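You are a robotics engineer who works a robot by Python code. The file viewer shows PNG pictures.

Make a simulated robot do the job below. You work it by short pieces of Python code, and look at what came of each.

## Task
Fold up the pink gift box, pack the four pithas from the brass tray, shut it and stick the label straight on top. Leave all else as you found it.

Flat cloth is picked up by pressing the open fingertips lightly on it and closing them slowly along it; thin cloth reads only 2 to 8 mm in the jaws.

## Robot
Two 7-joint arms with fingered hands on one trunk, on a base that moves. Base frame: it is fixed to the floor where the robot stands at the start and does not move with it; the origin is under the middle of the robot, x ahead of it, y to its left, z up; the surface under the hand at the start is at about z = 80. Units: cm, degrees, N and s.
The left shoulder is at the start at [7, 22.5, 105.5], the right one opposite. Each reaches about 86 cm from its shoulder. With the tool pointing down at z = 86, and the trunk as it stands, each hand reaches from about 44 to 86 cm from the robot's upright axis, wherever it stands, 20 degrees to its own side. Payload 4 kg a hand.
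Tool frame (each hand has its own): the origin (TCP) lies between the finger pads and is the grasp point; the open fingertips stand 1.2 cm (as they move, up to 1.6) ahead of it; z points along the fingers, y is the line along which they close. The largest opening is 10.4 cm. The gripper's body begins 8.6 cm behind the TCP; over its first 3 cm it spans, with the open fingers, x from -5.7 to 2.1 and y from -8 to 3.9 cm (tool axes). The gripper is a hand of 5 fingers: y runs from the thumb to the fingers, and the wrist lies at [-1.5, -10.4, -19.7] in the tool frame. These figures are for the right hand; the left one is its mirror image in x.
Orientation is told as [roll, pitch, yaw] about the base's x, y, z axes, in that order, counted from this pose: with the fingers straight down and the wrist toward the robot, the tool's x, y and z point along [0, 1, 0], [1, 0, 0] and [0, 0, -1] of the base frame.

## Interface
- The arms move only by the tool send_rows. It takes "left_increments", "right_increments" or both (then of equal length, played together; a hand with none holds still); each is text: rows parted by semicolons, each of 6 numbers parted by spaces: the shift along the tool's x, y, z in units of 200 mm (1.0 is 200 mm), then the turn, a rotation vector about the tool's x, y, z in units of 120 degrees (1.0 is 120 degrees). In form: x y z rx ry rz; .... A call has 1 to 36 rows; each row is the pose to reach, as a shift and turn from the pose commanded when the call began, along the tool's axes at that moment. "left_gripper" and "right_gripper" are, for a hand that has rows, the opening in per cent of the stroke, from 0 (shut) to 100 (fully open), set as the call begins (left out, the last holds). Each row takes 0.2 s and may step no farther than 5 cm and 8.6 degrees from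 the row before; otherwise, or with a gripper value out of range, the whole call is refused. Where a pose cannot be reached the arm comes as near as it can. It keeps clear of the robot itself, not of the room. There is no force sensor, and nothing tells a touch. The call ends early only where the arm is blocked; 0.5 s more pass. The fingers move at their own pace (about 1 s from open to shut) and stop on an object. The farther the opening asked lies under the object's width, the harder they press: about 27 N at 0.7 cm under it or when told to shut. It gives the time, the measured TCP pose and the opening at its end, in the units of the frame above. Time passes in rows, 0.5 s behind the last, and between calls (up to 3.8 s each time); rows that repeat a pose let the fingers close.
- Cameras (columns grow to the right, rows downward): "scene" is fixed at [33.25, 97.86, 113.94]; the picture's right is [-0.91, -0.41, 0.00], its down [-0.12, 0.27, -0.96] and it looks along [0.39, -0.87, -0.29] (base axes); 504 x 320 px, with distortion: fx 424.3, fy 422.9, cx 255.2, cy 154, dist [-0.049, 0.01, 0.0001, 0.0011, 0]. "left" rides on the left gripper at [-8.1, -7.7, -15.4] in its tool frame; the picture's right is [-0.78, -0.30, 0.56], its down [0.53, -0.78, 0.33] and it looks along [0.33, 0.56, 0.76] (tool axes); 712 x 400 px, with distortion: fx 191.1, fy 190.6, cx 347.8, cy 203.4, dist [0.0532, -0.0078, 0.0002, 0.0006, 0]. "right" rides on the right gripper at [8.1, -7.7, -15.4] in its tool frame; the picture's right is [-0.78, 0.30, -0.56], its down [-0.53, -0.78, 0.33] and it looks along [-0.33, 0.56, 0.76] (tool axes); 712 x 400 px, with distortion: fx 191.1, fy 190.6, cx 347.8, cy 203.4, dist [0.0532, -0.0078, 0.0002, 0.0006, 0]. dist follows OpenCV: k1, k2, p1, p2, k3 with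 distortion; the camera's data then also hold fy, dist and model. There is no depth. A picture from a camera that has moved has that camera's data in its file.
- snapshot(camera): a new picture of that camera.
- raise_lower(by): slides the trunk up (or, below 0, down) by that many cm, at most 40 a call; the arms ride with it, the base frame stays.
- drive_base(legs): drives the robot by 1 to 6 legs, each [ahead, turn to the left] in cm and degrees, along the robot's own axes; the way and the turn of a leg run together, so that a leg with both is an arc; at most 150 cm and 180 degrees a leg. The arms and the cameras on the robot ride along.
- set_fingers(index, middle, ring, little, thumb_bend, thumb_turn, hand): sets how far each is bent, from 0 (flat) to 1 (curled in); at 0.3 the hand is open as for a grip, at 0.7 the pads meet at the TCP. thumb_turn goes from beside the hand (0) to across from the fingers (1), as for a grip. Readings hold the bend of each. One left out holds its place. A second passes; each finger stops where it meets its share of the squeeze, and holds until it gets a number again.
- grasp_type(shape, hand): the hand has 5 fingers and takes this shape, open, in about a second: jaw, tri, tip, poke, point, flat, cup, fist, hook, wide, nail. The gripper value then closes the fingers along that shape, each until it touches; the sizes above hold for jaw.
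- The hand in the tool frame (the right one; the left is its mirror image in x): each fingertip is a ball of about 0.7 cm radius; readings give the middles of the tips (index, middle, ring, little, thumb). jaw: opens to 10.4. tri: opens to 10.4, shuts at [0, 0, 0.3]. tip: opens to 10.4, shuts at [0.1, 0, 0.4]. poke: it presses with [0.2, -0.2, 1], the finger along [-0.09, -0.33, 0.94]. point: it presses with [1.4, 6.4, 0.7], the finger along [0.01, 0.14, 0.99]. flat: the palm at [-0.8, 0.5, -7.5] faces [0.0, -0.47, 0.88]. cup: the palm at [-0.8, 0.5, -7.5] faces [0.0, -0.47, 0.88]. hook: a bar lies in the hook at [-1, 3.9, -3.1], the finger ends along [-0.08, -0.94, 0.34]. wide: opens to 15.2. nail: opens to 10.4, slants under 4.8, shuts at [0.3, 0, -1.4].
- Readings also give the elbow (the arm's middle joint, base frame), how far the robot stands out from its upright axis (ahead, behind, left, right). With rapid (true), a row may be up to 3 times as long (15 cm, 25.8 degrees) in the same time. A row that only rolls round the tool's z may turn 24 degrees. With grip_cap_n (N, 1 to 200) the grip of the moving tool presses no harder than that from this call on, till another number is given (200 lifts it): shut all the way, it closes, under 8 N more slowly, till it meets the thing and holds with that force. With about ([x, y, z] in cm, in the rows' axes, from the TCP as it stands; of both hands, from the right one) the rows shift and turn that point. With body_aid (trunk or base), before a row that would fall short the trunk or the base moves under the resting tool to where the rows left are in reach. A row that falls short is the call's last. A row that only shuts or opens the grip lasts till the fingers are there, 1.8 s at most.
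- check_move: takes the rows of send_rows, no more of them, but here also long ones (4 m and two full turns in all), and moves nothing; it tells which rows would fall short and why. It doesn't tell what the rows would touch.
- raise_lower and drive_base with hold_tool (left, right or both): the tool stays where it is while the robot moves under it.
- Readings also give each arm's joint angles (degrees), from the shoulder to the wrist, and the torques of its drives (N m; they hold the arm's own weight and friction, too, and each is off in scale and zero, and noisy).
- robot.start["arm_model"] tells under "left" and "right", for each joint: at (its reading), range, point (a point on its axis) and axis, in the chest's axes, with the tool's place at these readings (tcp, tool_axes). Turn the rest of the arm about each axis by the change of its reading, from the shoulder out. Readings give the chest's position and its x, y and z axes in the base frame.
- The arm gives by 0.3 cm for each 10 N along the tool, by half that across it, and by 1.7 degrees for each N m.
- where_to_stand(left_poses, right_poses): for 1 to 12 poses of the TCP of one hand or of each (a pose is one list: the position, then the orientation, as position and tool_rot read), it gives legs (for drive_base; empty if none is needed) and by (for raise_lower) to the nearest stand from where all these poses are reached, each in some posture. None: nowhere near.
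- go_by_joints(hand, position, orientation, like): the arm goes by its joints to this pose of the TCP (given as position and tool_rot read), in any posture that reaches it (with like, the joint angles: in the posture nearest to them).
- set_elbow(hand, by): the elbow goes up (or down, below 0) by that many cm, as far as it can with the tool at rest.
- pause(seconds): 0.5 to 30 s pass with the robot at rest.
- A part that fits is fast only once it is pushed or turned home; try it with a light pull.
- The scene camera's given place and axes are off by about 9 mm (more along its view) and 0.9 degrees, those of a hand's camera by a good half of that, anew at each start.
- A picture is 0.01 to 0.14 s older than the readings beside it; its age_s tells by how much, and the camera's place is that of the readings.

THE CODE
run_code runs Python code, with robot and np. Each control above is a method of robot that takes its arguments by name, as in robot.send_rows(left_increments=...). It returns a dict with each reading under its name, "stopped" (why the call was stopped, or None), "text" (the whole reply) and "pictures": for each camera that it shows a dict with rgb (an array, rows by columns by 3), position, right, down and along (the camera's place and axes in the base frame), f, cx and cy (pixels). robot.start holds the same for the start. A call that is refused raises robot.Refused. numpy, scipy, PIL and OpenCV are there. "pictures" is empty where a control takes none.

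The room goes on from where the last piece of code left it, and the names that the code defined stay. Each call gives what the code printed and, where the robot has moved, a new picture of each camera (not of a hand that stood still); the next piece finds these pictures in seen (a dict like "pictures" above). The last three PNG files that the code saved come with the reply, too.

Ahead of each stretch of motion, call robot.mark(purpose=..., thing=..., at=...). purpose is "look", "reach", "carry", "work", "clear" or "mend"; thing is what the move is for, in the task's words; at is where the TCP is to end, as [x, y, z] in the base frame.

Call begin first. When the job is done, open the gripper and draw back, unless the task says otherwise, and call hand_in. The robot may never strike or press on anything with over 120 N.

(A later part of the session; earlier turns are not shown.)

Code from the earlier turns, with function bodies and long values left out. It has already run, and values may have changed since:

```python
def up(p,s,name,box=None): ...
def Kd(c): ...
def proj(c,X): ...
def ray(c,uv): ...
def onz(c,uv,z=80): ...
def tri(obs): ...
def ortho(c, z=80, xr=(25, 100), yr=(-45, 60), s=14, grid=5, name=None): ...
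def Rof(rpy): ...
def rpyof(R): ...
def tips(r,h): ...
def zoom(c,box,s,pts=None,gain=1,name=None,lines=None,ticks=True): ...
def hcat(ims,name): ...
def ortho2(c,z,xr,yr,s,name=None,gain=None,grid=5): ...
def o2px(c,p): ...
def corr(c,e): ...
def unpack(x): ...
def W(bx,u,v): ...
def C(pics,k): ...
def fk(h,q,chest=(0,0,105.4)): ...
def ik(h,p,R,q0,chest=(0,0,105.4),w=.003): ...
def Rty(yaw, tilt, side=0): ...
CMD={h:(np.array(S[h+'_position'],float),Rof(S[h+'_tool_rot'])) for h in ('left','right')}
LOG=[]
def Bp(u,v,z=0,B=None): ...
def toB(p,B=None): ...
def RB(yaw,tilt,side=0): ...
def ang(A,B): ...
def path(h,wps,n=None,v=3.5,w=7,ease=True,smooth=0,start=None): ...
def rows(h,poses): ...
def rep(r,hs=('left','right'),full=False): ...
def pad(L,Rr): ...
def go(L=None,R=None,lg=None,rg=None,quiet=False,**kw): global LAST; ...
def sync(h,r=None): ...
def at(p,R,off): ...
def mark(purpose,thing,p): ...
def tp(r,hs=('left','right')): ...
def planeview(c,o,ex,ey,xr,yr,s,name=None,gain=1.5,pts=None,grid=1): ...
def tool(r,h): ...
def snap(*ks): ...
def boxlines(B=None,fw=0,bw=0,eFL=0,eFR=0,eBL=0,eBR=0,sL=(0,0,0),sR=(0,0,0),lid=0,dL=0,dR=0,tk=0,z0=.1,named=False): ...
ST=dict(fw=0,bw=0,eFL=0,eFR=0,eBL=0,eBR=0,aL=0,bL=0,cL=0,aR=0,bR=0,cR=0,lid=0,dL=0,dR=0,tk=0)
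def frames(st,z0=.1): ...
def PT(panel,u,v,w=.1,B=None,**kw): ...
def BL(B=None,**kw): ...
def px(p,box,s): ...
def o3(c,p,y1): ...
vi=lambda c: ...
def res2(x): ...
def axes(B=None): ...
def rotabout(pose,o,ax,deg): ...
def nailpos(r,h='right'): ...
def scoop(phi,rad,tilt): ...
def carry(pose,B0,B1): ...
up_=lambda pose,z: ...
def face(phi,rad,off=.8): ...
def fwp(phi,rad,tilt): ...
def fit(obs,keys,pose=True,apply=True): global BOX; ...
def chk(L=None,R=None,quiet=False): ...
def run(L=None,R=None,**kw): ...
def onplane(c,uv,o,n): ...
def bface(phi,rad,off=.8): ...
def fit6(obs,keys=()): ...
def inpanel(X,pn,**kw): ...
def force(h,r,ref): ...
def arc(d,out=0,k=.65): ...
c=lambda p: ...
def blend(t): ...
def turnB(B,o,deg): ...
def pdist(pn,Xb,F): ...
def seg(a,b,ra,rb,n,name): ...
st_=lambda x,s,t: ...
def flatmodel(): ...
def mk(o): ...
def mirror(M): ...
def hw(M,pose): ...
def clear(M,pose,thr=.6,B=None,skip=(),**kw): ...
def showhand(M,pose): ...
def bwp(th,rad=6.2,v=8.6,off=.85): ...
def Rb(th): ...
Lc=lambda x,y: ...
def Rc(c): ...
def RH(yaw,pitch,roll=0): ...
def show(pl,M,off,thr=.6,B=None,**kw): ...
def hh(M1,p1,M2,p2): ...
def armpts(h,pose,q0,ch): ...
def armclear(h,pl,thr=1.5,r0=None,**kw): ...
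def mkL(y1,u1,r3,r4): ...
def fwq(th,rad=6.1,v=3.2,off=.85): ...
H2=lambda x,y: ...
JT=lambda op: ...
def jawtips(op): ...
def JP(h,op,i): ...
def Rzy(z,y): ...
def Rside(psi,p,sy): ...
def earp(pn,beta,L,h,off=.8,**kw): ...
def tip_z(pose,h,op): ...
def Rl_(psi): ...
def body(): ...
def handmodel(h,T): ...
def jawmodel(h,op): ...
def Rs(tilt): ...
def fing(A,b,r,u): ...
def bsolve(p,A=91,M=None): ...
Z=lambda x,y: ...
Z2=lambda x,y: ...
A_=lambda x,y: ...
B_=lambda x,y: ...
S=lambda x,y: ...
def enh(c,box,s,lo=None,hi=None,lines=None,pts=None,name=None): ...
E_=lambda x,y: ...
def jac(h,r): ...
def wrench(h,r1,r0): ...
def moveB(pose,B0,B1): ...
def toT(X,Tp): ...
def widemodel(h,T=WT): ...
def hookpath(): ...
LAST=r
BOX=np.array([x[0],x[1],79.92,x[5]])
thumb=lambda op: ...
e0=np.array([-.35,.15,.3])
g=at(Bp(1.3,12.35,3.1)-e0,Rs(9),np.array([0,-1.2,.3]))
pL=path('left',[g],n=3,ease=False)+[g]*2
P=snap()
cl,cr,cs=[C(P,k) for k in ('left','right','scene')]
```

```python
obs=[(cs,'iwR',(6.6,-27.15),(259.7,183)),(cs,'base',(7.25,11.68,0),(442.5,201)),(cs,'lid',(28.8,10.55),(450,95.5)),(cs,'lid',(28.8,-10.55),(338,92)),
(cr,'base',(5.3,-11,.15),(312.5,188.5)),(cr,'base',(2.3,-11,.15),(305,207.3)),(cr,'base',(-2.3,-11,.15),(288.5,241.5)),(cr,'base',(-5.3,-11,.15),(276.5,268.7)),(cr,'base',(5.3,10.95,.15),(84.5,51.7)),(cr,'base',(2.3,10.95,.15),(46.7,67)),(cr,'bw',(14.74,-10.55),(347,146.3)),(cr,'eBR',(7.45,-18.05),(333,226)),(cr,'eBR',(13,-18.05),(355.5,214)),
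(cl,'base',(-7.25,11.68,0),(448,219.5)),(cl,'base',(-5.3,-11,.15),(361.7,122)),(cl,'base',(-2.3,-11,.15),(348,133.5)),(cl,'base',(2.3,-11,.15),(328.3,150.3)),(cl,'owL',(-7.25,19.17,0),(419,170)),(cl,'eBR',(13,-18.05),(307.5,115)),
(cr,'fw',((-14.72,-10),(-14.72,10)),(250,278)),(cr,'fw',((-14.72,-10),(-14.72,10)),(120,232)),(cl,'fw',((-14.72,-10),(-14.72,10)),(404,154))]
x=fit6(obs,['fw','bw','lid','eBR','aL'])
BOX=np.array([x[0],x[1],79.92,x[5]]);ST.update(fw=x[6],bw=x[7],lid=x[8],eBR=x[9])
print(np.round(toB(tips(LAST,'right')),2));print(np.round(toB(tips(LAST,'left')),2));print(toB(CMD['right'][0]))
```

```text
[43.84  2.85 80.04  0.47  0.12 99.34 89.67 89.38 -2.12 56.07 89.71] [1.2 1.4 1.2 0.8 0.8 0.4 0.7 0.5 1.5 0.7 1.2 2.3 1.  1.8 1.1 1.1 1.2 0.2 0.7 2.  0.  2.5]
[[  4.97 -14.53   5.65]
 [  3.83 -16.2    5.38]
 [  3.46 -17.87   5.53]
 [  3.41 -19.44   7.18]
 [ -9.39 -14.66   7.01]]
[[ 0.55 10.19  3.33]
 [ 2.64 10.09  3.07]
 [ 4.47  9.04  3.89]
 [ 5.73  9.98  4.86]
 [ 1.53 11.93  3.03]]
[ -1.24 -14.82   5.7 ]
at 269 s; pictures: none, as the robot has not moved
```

```python
g=(Bp(-1.9,-14.2,6.1),RB(2,0))
mark('work','right ears of the box',g[0])
r=run(R=path('right',[(CMD['right'][0]+[0,0,.5],CMD['right'][1]),g],n=3,ease=False))
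r=robot.grasp_type(shape='jaw',hand='right');LAST=r;LOG.append(r);rep(r,['right'])
P=snap()
cl,cr,cs=[C(P,k) for k in ('left','right','scene')]
ST.update(eBR=68,eFR=10)
zoom(cr,(200,100,480,380),3.5,name='b.png',gain=1.3,lines=BL())
zoom(cl,(220,30,480,260),4,name='c.png',gain=1.3,lines=BL())
```

```text
t 269.6 chest [-2.11, 0.05, 115.39]
right pos [58.26  3.38 86.04] err [0.1  0.1  0.02] rot err [-0.02 -0.41  0.06] open 12.24 fingers elbow [36.66, -24.88, 106.28]
   q [72.8, 7.4, -72.2, 49.6, -79.6, 73.6, 113.2] tq [17.81, -0.42, 5.8, 2.16, 0.77, 0.09, -0.16]
   bend [0.33, 0.35, 0.38, 0.39, 0.0, 1.0] tips [[0.41, 5.48, 0.41], [-1.09, 5.15, 0.32], [-2.78, 4.88, 0.17], [-4.36, 4.92, -1.47], [-0.31, -8.05, -1.33]]
   tips in box [[3.64, -13.71, 5.7], [3.37, -15.22, 5.8], [3.16, -16.91, 5.96], [3.26, -18.48, 7.61], [-9.85, -14.9, 7.47]]
t 270.5 chest [-2.12, 0.05, 115.39]
right pos [58.24  3.38 86.06] err [0.08 0.1  0.04] rot err [-0.04 -0.31  0.06] open 10.2 jaw elbow [36.59, -24.52, 106.45]
   q [72.9, 7.3, -72.2, 49.6, -79.6, 73.7, 113.3] tq [17.75, -0.93, 4.95, 1.91, 0.96, 0.21, -0.24]
   bend [0.3, 0.3, 0.31, 0.33, 0.18, 0.98] tips [[0.42, 5.89, 0.22], [-1.14, 5.88, 0.35], [-2.86, 5.81, 0.12], [-4.29, 5.43, -1.83], [-0.03, -6.22, 0.1]]
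   tips in box [[4.06, -13.66, 5.91], [4.1, -15.22, 5.79], [4.1, -16.94, 6.02], [3.77, -18.37, 7.98], [-8.03, -14.54, 6.05]]
at 271 s; pictures: scene, right, b.png, c.png
```

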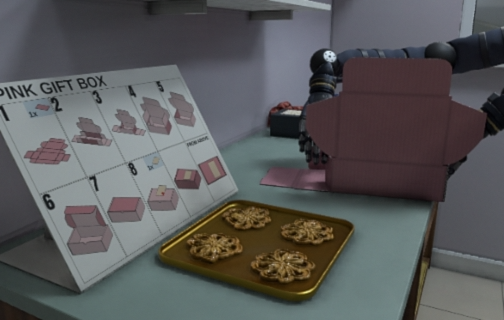

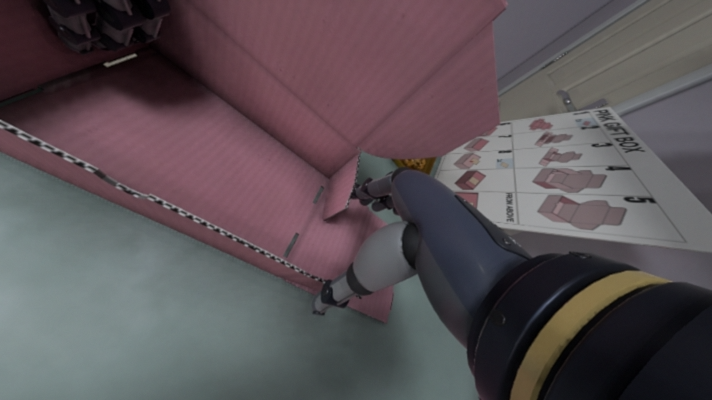

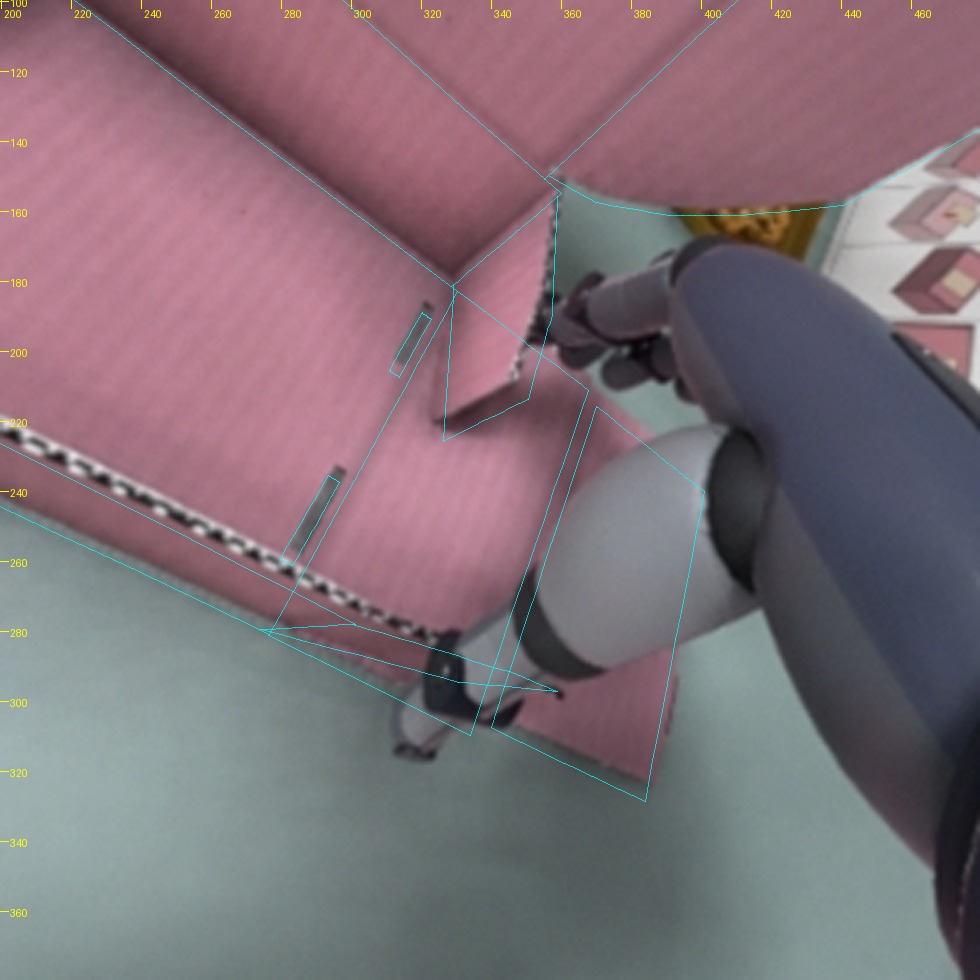

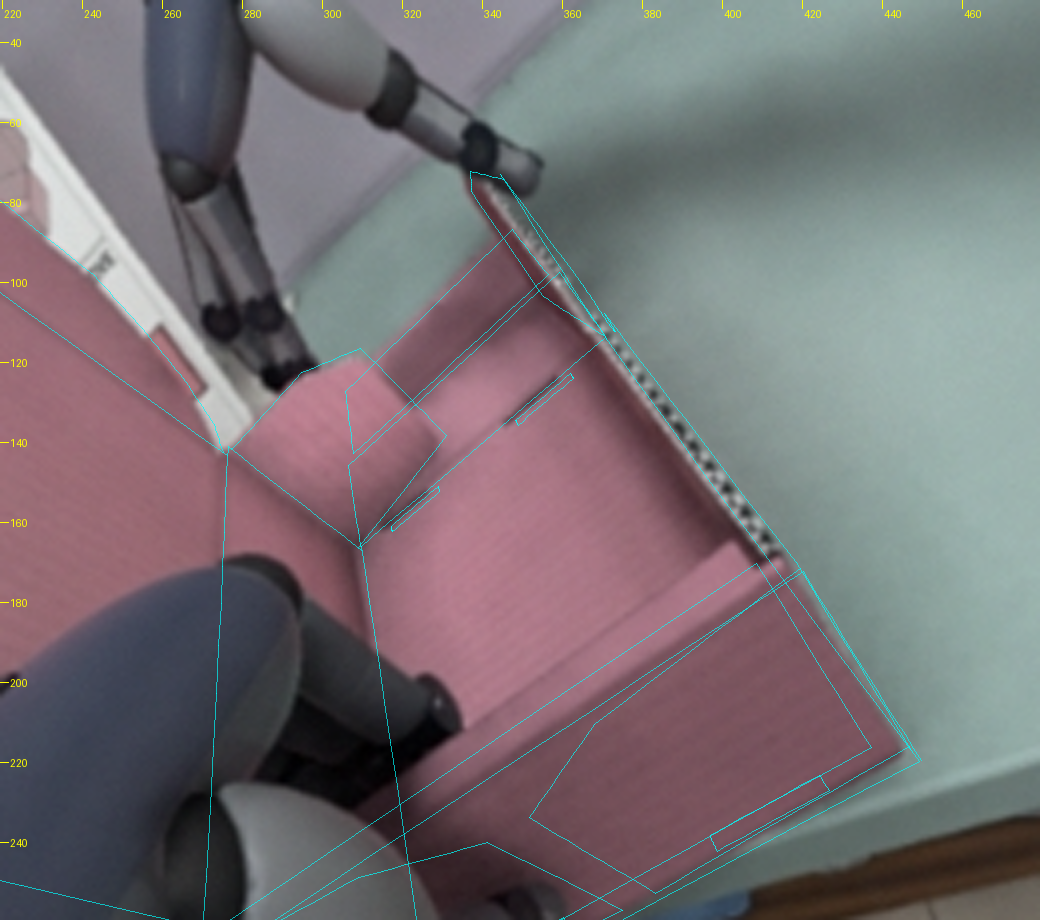

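```python
BOX[:2]=Bp(0.1,0)[:2]
g1=(Bp(0,-14.1,5.5),RB(4,0));g2=(Bp(0,-8.9,5.4),RB(6,0))
pR=path('right',[g1],n=3,ease=False)+[g1]+path('right',[g2],n=6,start=g1)
M=jawmodel('right',35)
print(clear(M,g2,.7,eBR=135,eFR=135),hh(M,g2,jawmodel('left',5),tool(LAST,'left')))
mark('work','right ears of the box',g2[0])
r=run(R=pR,rg=35)
P=snap()
cl,cr,cs=[C(P,k) for k in ('left','right','scene')]
ST.update(eBR=135,eFR=135)
zoom(cr,(100,0,480,380),3,name='b.png',gain=1.3,lines=BL())
zoom(cl,(220,30,480,260),4,name='c.png',gain=1.3,lines=BL())
```

```text
{'th-eFR-': 0.6, 'idx-eBR-': -0.7, 'mid2-eBR-': 0.4, 'mid-eBR-': 0.2, 'idx2-eBR+': 0.3} (13.1, np.str_('idx2'), np.str_('ring2'))
t 273.3 chest [-2.16, 0.08, 115.39]
right pos [52.53  4.39 85.25] err [-0.08 -0.   -0.07] rot err [-0.21 -0.37 -0.04] open 3.2 jaw elbow [35.61, -28.34, 104.39]
   q [69.8, 13.1, -74.4, 67.4, -81.6, 70.9, 121.0] tq [16.41, -0.01, 6.72, 1.82, 0.88, -0.16, -0.12]
   bend [0.65, 0.6, 0.56, 0.56, 0.58, 1.0] tips [[0.49, 1.61, 0.23], [-1.09, 2.21, 0.17], [-2.75, 2.53, -0.02], [-4.23, 2.78, -1.18], [0.0, -2.9, 0.41]]
   tips in box [[1.56, -8.17, 5.09], [2.32, -9.68, 5.15], [2.81, -11.29, 5.35], [3.22, -12.73, 6.52], [-2.88, -9.12, 4.94]]
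at 274 s; pictures: scene, right, b.png, c.png
```

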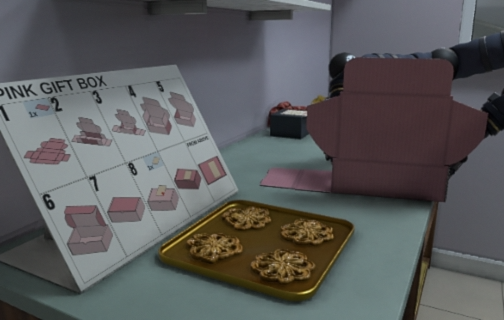

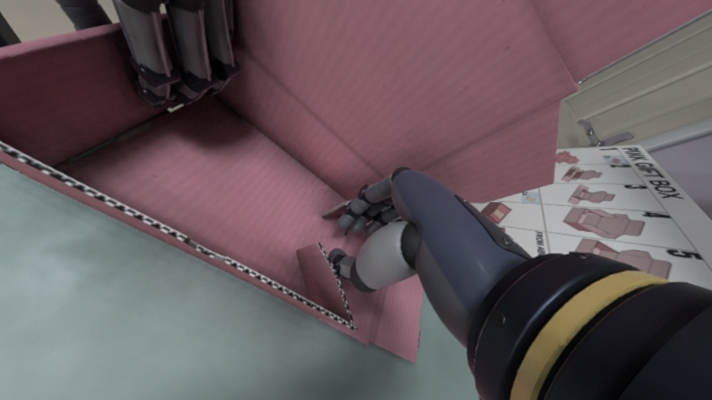

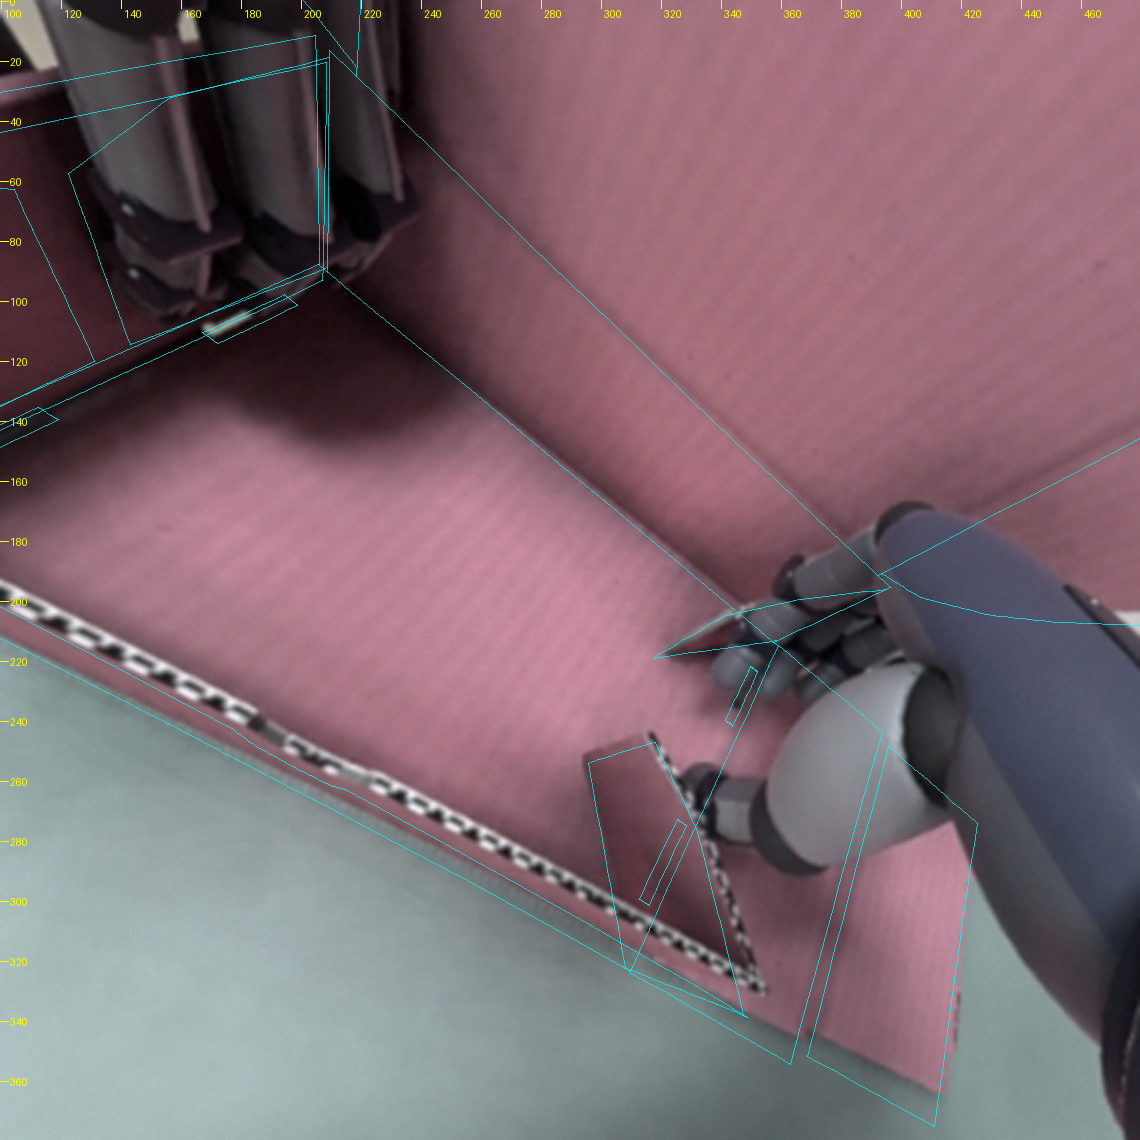

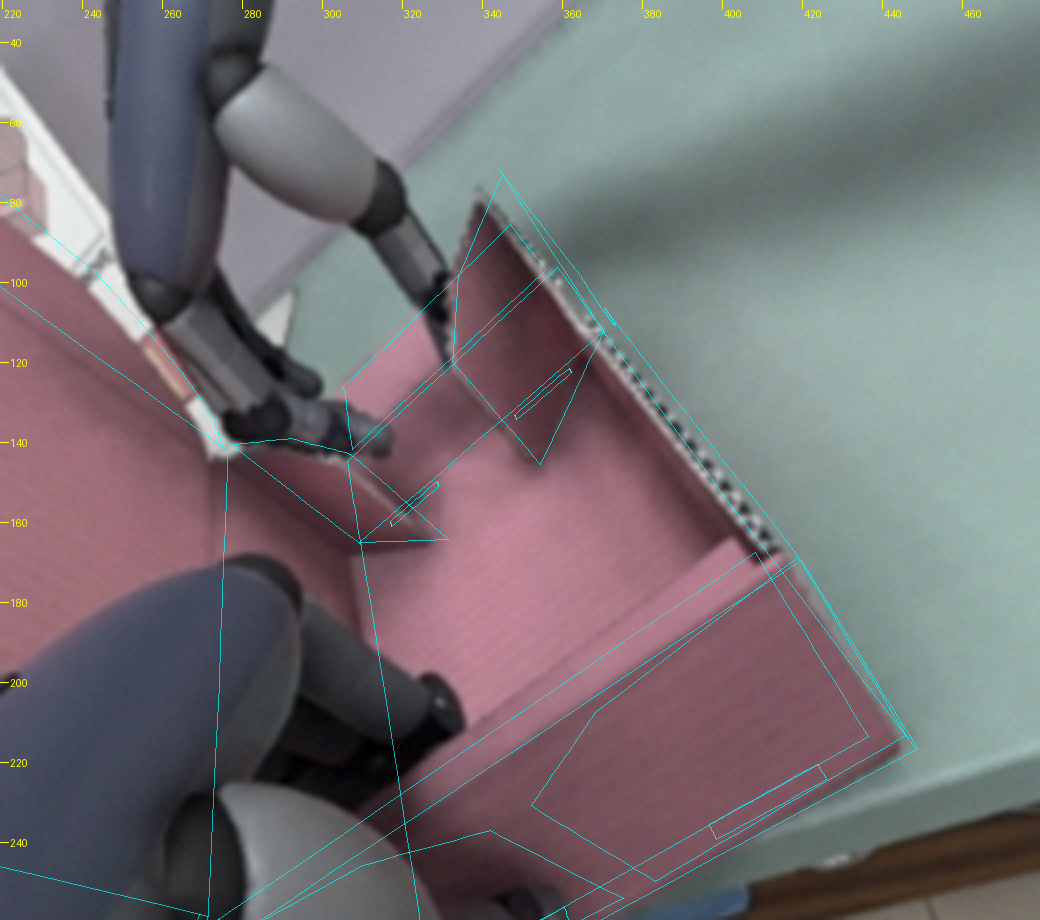

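```python
enh(cr,(0,10,260,190),5,name='a.png',lo=5,hi=110)
enh(cr,(280,180,430,370),6,name='b.png')
enh(cl,(265,65,385,175),9,name='c.png')
```

```text
at 274 s; pictures: a.png, b.png, c.png
```

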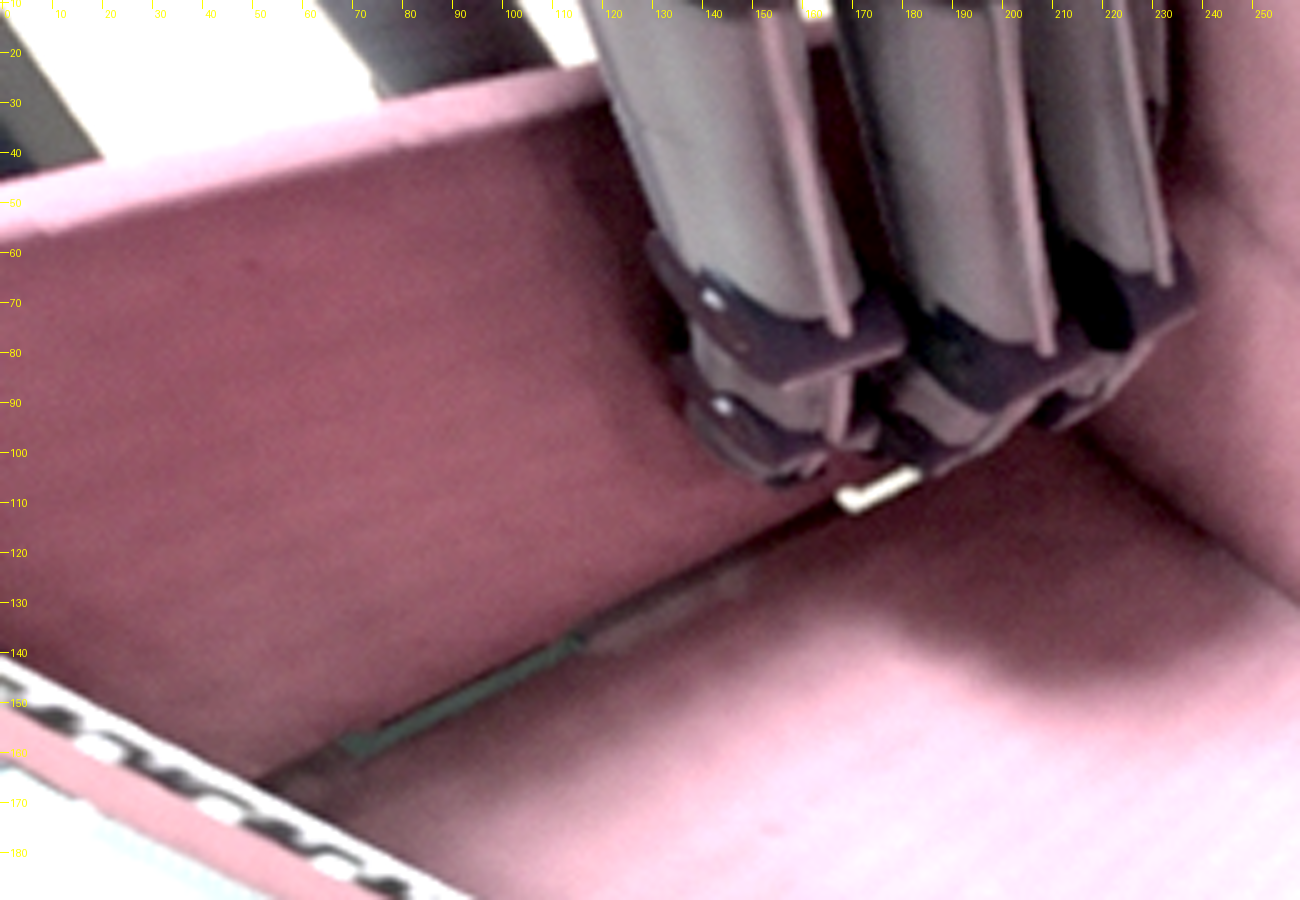

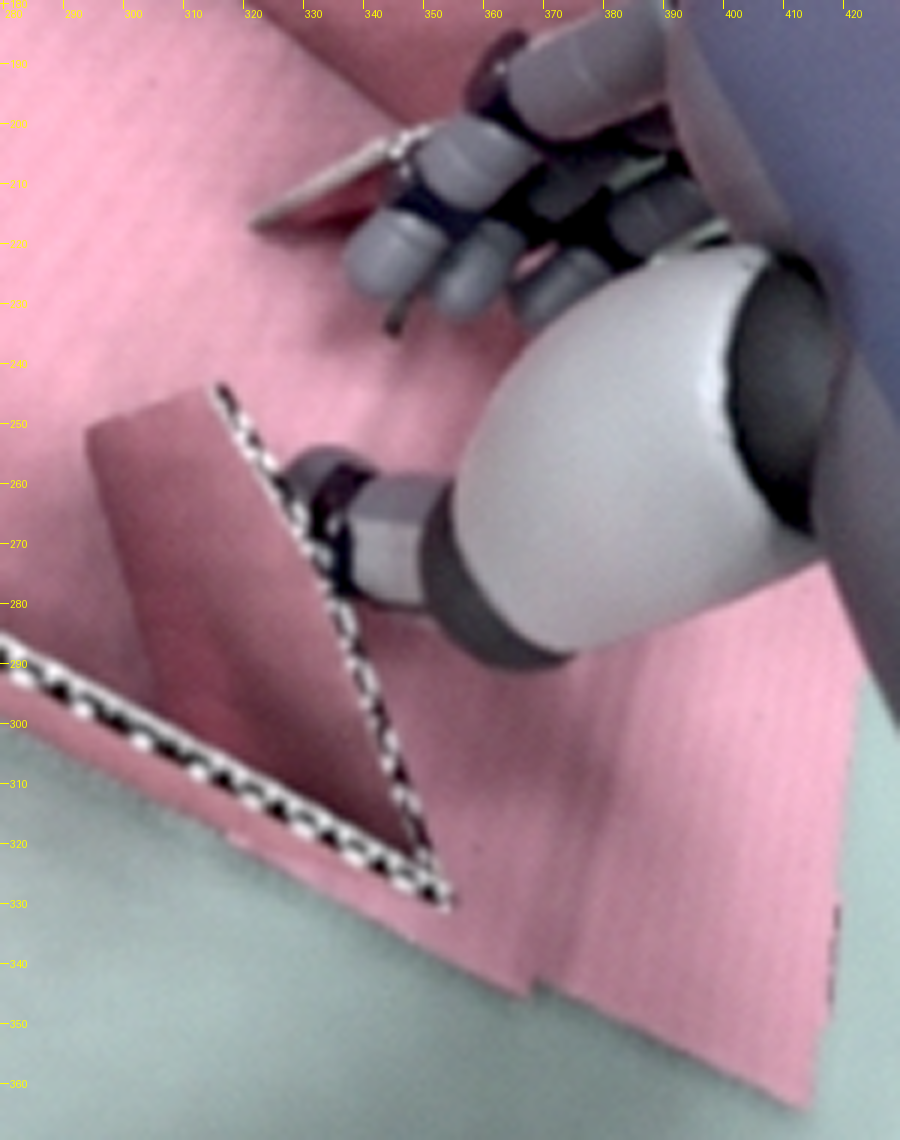

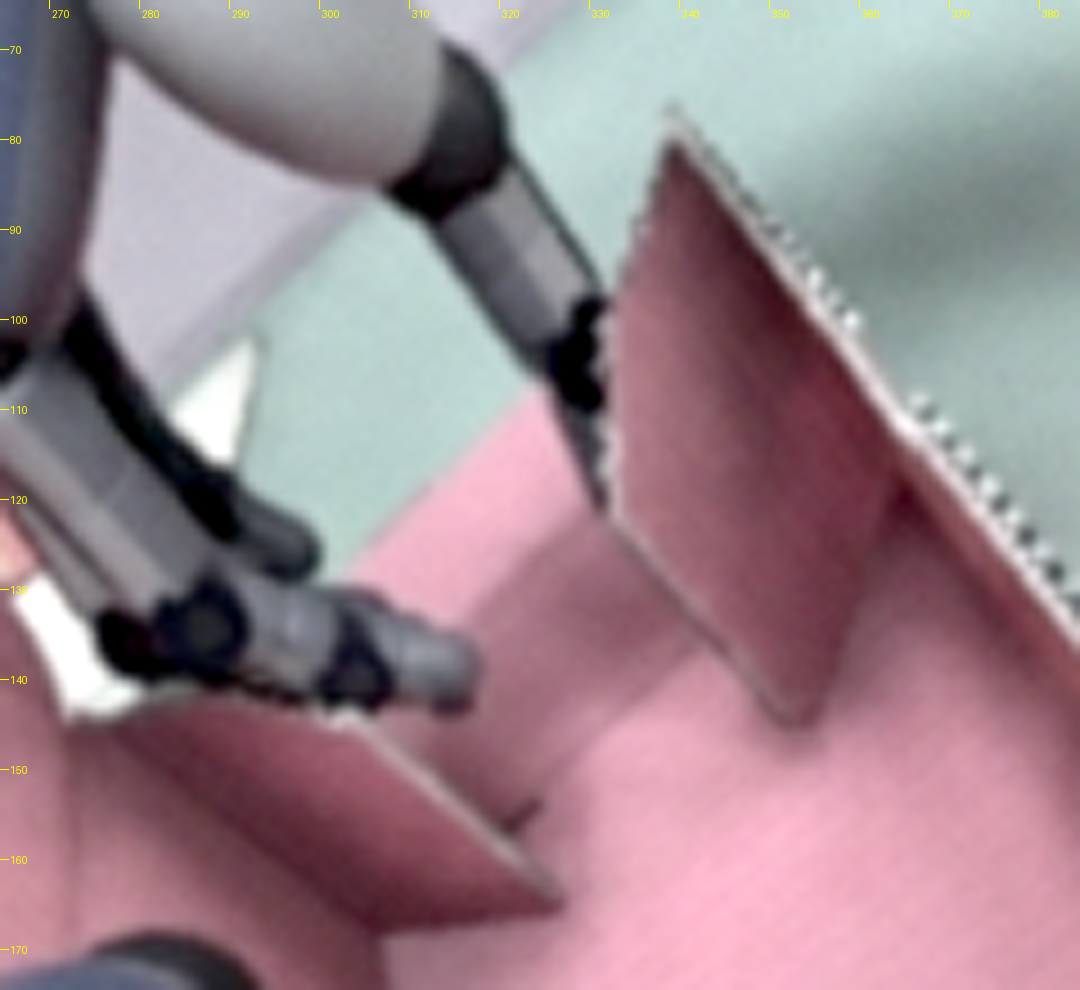

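```python
obs=[(cr,'base',(-5.3,10.95,.15),(69.5,159.5)),(cr,'base',(-2.3,10.95,.15),(115.5,137)),(cr,'base',(2.3,10.95,.15),(168,110.5)),(cr,'iwR',(-6.6,-27.15),(414,364.5)),(cr,'owR',(-7.25,-19.17),(367,346)),(cr,'eBR',(7.45,-18.05),(321.5,217)),(cr,'eFR',(-7.45,-18.05),(293.5,251)),(cr,'eFR',(-13,-18.05),(315,243)),(cr,'fw',(-14.72,-11.28),(353.5,329.5)),
(cl,'fw',(-14.72,-11.28),(339.3,77.5)),(cl,'eFR',(-13,-18.05),(332.5,121)),(cl,'eFR',(-7.45,-18.05),(353,145)),(cl,'eBR',(7.45,-18.05),(327,165.5)),(cl,'eBR',(13,-18.05),(303.5,144)),(cl,'base',(7.2,-11.28),(307,168)),(cl,'base',(-7.25,11.68,0),(444,216)),(cl,'bw',(14.72,-11.28),(275,144.5))]
x=fit6(obs,['fw','bw','eBR','eFR'])
```

```text
[ 43.71   3.26  80.    -0.05   0.19 100.99  89.67  87.77 133.01 140.21] [0.3 0.4 0.4 0.2 0.7 1.8 0.4 0.6 1.  3.1 0.5 2.4 2.3 0.1 0.6 4.3 2.4]
at 274 s; pictures: none, as the robot has not moved
```

```python
BOX=np.array([x[0],x[1],79.92,x[5]]);ST.update(fw=x[6],bw=88.5,lid=-1,eBR=138,eFR=140,bL=72,cL=108)
g=(CMD['right'][0]+Bp(.3,.35)-Bp(0,0),CMD['right'][1])
mark('work','right ears of the box',g[0])
r=run(R=[g])
r=robot.pause(seconds=6);LAST=r;LOG.append(r)
P=snap()
cl,cr,cs=[C(P,k) for k in ('left','right','scene')]
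zoom(cr,(0,0,480,380),2.8,name='b.png',gain=1.3,lines=BL())
zoom(cl,(220,30,480,260),4,name='c.png',gain=1.3,lines=BL())
TR=np.array(LAST['right_fingertips']);print(TR,toB(CMD['right'][0]))
```

```text
t 274.5 chest [-2.15, 0.07, 115.39]
right pos [52.14  4.65 85.27] err [-0.07  0.03 -0.05] rot err [-0.28 -0.49 -0.04] open 3.89 jaw elbow [35.54, -28.25, 104.81]
   q [69.6, 13.2, -74.6, 68.1, -81.8, 70.6, 121.6] tq [15.97, 0.03, 6.78, 1.54, 0.87, -0.21, -0.11]
   bend [0.58, 0.57, 0.56, 0.56, 0.53, 1.0] tips [[0.63, 2.2, 0.36], [-1.09, 2.38, 0.32], [-2.75, 2.53, -0.02], [-4.23, 2.78, -1.18], [0.0, -3.0, 0.19]]
   tips in box [[1.9, -7.74, 4.97], [2.21, -9.45, 5.02], [2.49, -11.09, 5.37], [2.86, -12.54, 6.54], [-3.23, -8.76, 5.18]]
[[ 0.58  2.27  0.26]
 [-1.09  2.38  0.32]
 [-2.75  2.53 -0.02]
 [-4.23  2.78 -1.18]
 [ 0.   -2.86  0.21]] [-0.28 -8.6   5.4 ]
at 281 s; pictures: scene, right, b.png, c.png
```

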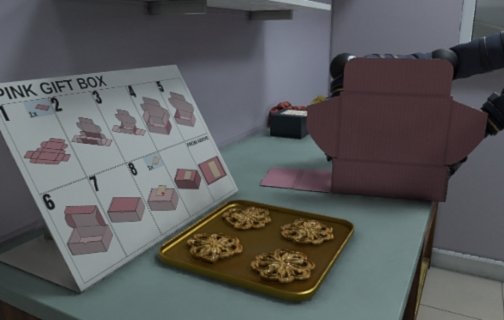

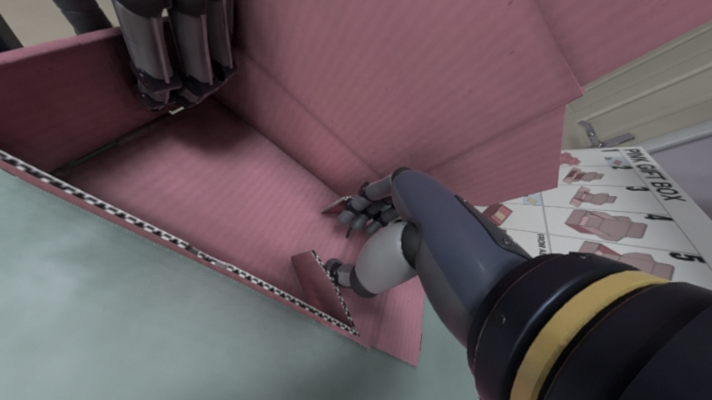

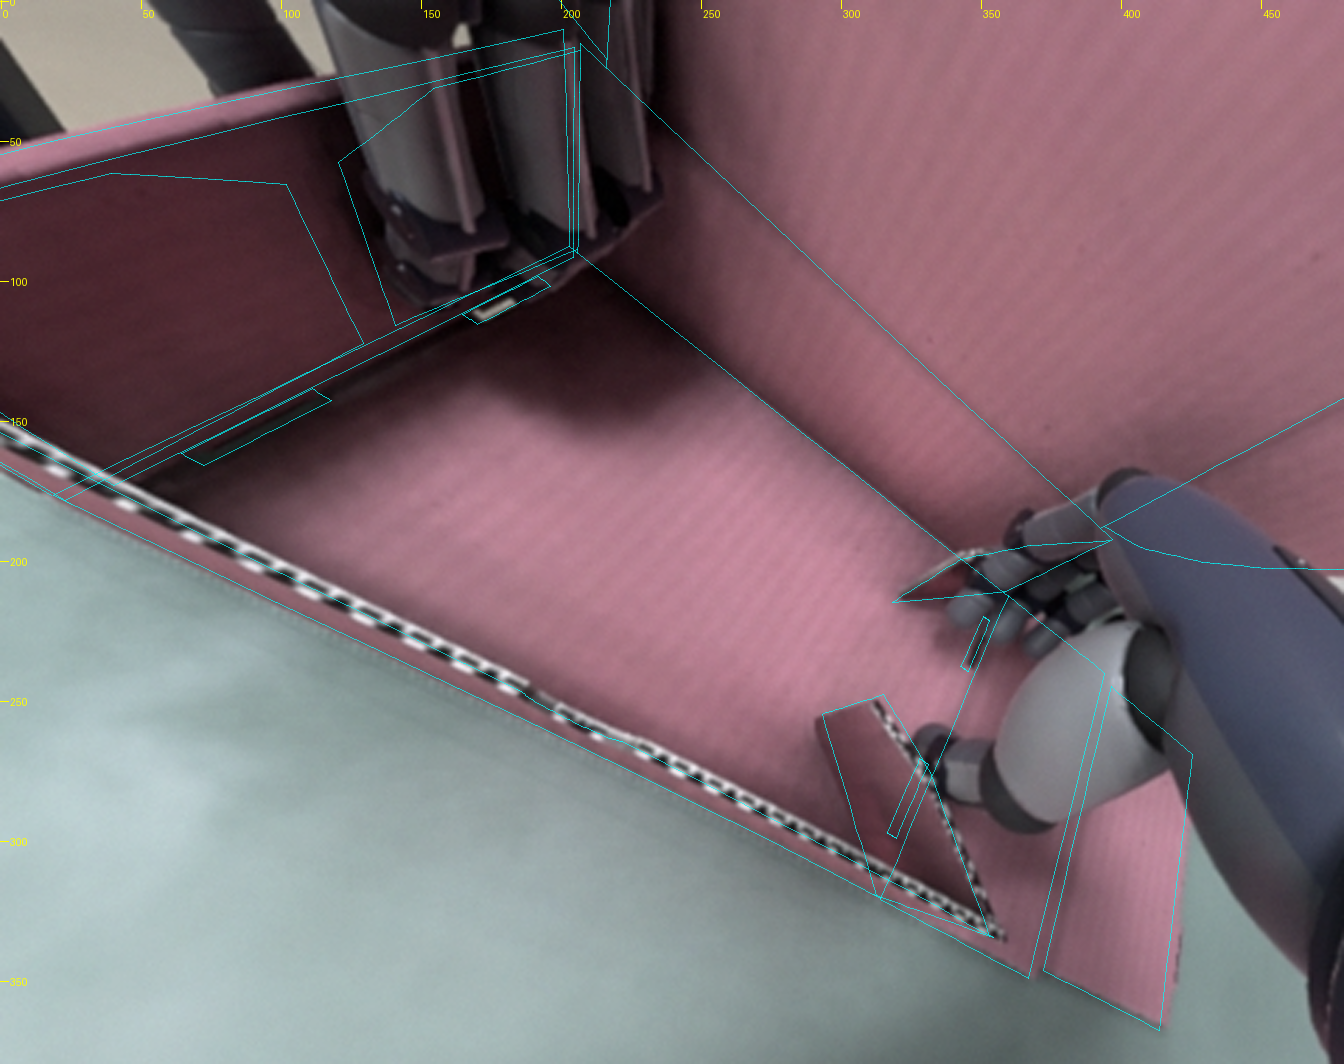

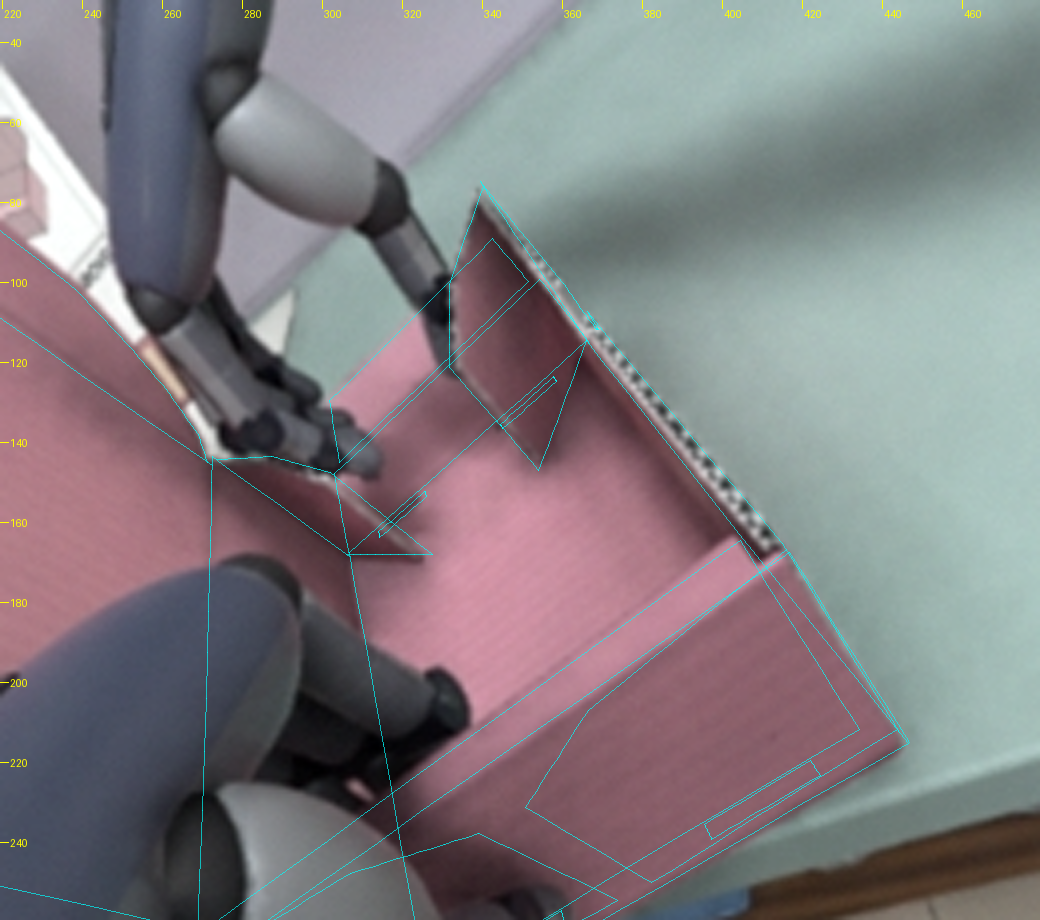

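```python
BOX[:2]=Bp(0,.1)[:2]
IT=np.array([0.6,2.45,.35])
M=jawmodel('right',35);ML=jawmodel('left',4);Lp=tool(LAST,'left')
w=[(Bp(-0.3,-12.6,6.2),RB(4,0)),(Bp(-0.4,-14.0,8.0),RB(3,0)),(Bp(-1.5,-12.5,10.4),RB(2,2)),at(Bp(-4.4,8,11.0),RB(-8,10),IT),at(Bp(-4.4,10.85,9.6),RB(-10,12),IT)]
pR=path('right',w,smooth=.3)
gp=at(Bp(-4.4,10.85,7.6),RB(-10,12),IT)
pR+=path('right',[gp],n=4,start=w[-1])
ST.update(eBR=82,eFR=82)
for p in pR: print(np.round(toB(p[0]),1),clear(M,p,.6),hh(M,p,ML,Lp))
print(chk(None,pR))
```

```text
[ -0.3 -10.2   5.7] {'ring-eBR-': -0.0, 'mid-eBR+': -0.1} (14.3, np.str_('cam'), np.str_('palm'))
[ -0.3 -13.1   6.8] {'th-eFR-': 0.5, 'idx-eBR-': -0.6} (16.7, np.str_('cam'), np.str_('palm'))
[ -1.  -13.2   9.3] {} (18.0, np.str_('idx'), np.str_('ring2'))
[ -2.  -10.8  10.4] {} (15.9, np.str_('idx'), np.str_('idx2'))
[-2.8 -7.7 10.5] {} (13.0, np.str_('idx'), np.str_('idx2'))
[-3.6 -4.7 10.6] {} (10.2, np.str_('idx'), np.str_('idx2'))
[-4.4 -1.6 10.7] {} (7.6, np.str_('idx'), np.str_('palm'))
[-5.2  1.5 10.8] {} (5.0, np.str_('idx'), np.str_('palm'))
[-6.1  4.5 10.8] {} (3.0, np.str_('idx'), np.str_('palm'))
[-6.8  7.6 10.8] {} (2.2, np.str_('idx'), np.str_('palm'))
[-6.9  9.7  9.9] {} (1.8, np.str_('idx2'), np.str_('palm'))
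[-6.9 10.7  9.4] {} (1.8, np.str_('idx2'), np.str_('palm'))
[-6.9 10.7  9. ] {'idx-topL-': 0.5, 'idx-iwL-': 0.6} (1.7, np.str_('idx2'), np.str_('palm'))
[-6.9 10.7  8.3] {'idx-eFL+': 0.3, 'idx-owL+': 0.3, 'idx-topL-': -0.2, 'idx-iwL-': -0.2} (1.7, np.str_('idx2'), np.str_('palm'))
[-6.9 10.7  7.7] {'idx-eFL+': -0.1, 'idx-owL+': 0.0, 'idx-topL+': -0.6, 'idx-iwL-': -0.7} (1.7, np.str_('idx2'), np.str_('palm'))
[-6.9 10.7  7.4] {'idx-eFL+': -0.2, 'idx-owL+': 0.0, 'idx-topL+': -0.4, 'idx-iwL-': -0.7} (1.7, np.str_('idx2'), np.str_('palm'))
16 rows: every row is in reach
True
at 281 s; pictures: scene
```

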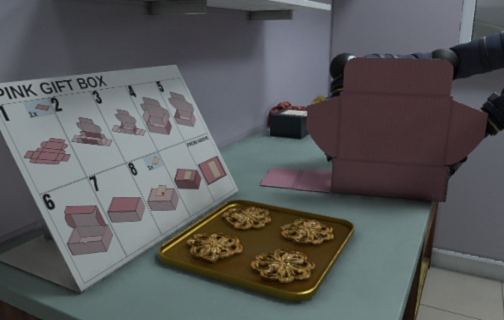

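```python
w=[(Bp(-0.3,-13.3,5.8),RB(4,0)),(Bp(-0.4,-14.3,8.0),RB(3,0)),(Bp(-1.5,-12.5,10.4),RB(2,2)),at(Bp(-4.4,8,11.0),RB(-8,10),IT),at(Bp(-4.4,10.85,9.5),RB(-10,12),IT)]
pR=path('right',w[:1],n=3,ease=False)+path('right',w[1:],smooth=.3,start=w[0])
mark('reach','top of the left wall',w[-1][0])
r=run(R=pR)
P=snap()
cl,cr,cs=[C(P,k) for k in ('left','right','scene')]
zoom(cr,(200,60,520,300),4,name='b.png',gain=1.3,lines=BL())
zoom(cl,(280,60,480,260),5,name='c.png',gain=1.3,lines=BL())
```

```text
t 284.0 chest [-2.13, 0.06, 115.43]
right pos [34.34 -5.6  89.09] err [-0.11  0.01 -0.16] rot err [-0.2   0.09 -0.17] open 3.44 jaw elbow [22.56, -47.49, 103.68]
   q [54.5, 52.9, -68.1, 126.0, -89.0, 51.6, 150.3] tq [10.9, 3.07, 6.75, 1.51, 0.62, -1.04, -0.27]
   bend [0.56, 0.56, 0.56, 0.56, 0.57, 1.0] tips [[0.52, 2.47, 0.4], [-1.09, 2.52, 0.38], [-2.75, 2.53, -0.02], [-4.23, 2.78, -1.18], [0.09, -2.5, 0.32]]
   tips in box [[-4.36, 10.86, 9.28], [-4.6, 9.27, 9.31], [-4.96, 7.65, 9.7], [-5.22, 6.19, 10.89], [-9.24, 11.3, 8.35]]
at 284 s; pictures: scene, right, b.png, c.png
```

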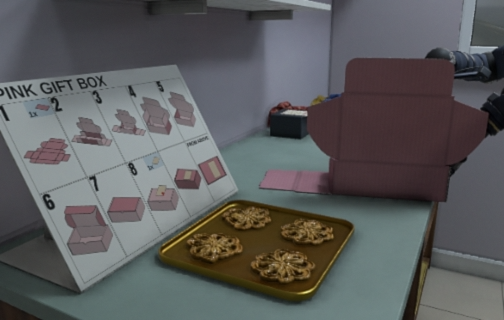

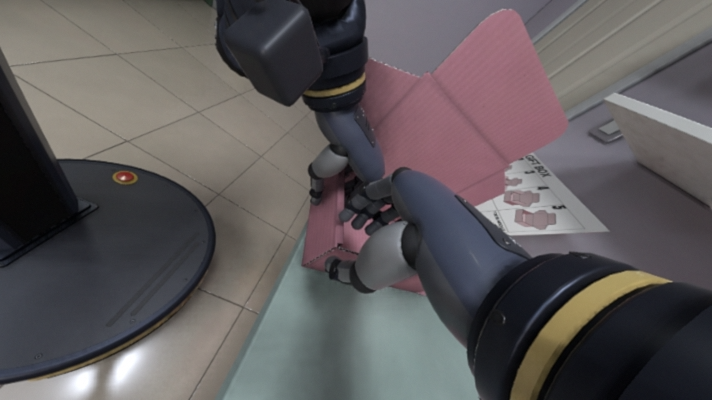

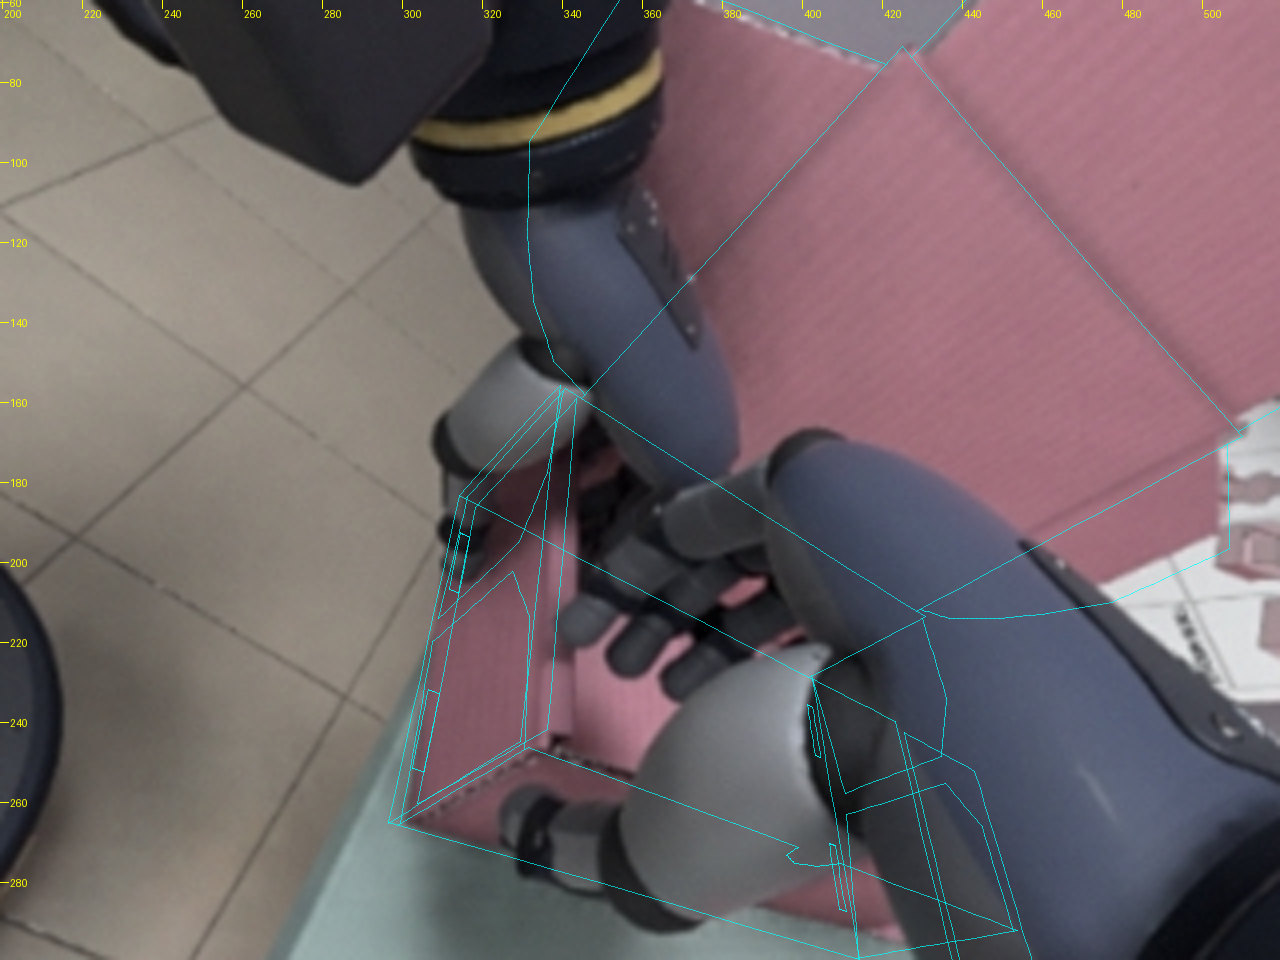

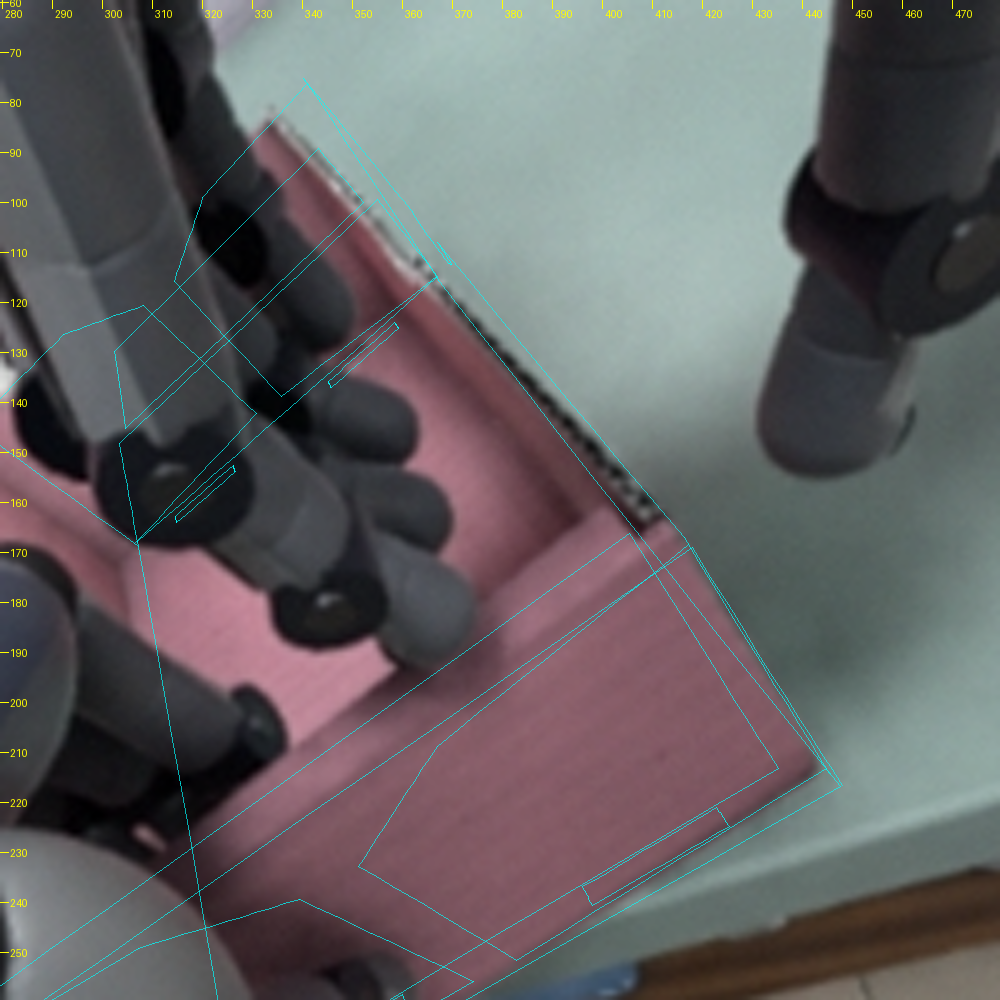

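```python
enh(cr,(310,190,370,270),12,name='a.png')
enh(cl,(340,150,430,215),11,name='b.png')
for nm,a,b in [('C end',(342.3,244),(403,161)),('ow corner',(333,248),(414,165)),('idx',(345,215),(365,183.5))]:
    X,res=tri([(cr,a),(cl,b)]);print(nm,np.round(toB(X),2),np.round(res,1).tolist())
```

```text
C end [-6.84 10.3   7.88] [[-0.9, 0.3], [-1.3, -0.8]]
ow corner [-7.29 10.94  7.41] [[0.5, -0.1], [0.7, 0.4]]
idx [-4.09 11.04  9.06] [[-1.2, 0.5], [-1.8, -1.1]]
at 284 s; pictures: a.png, b.png
```

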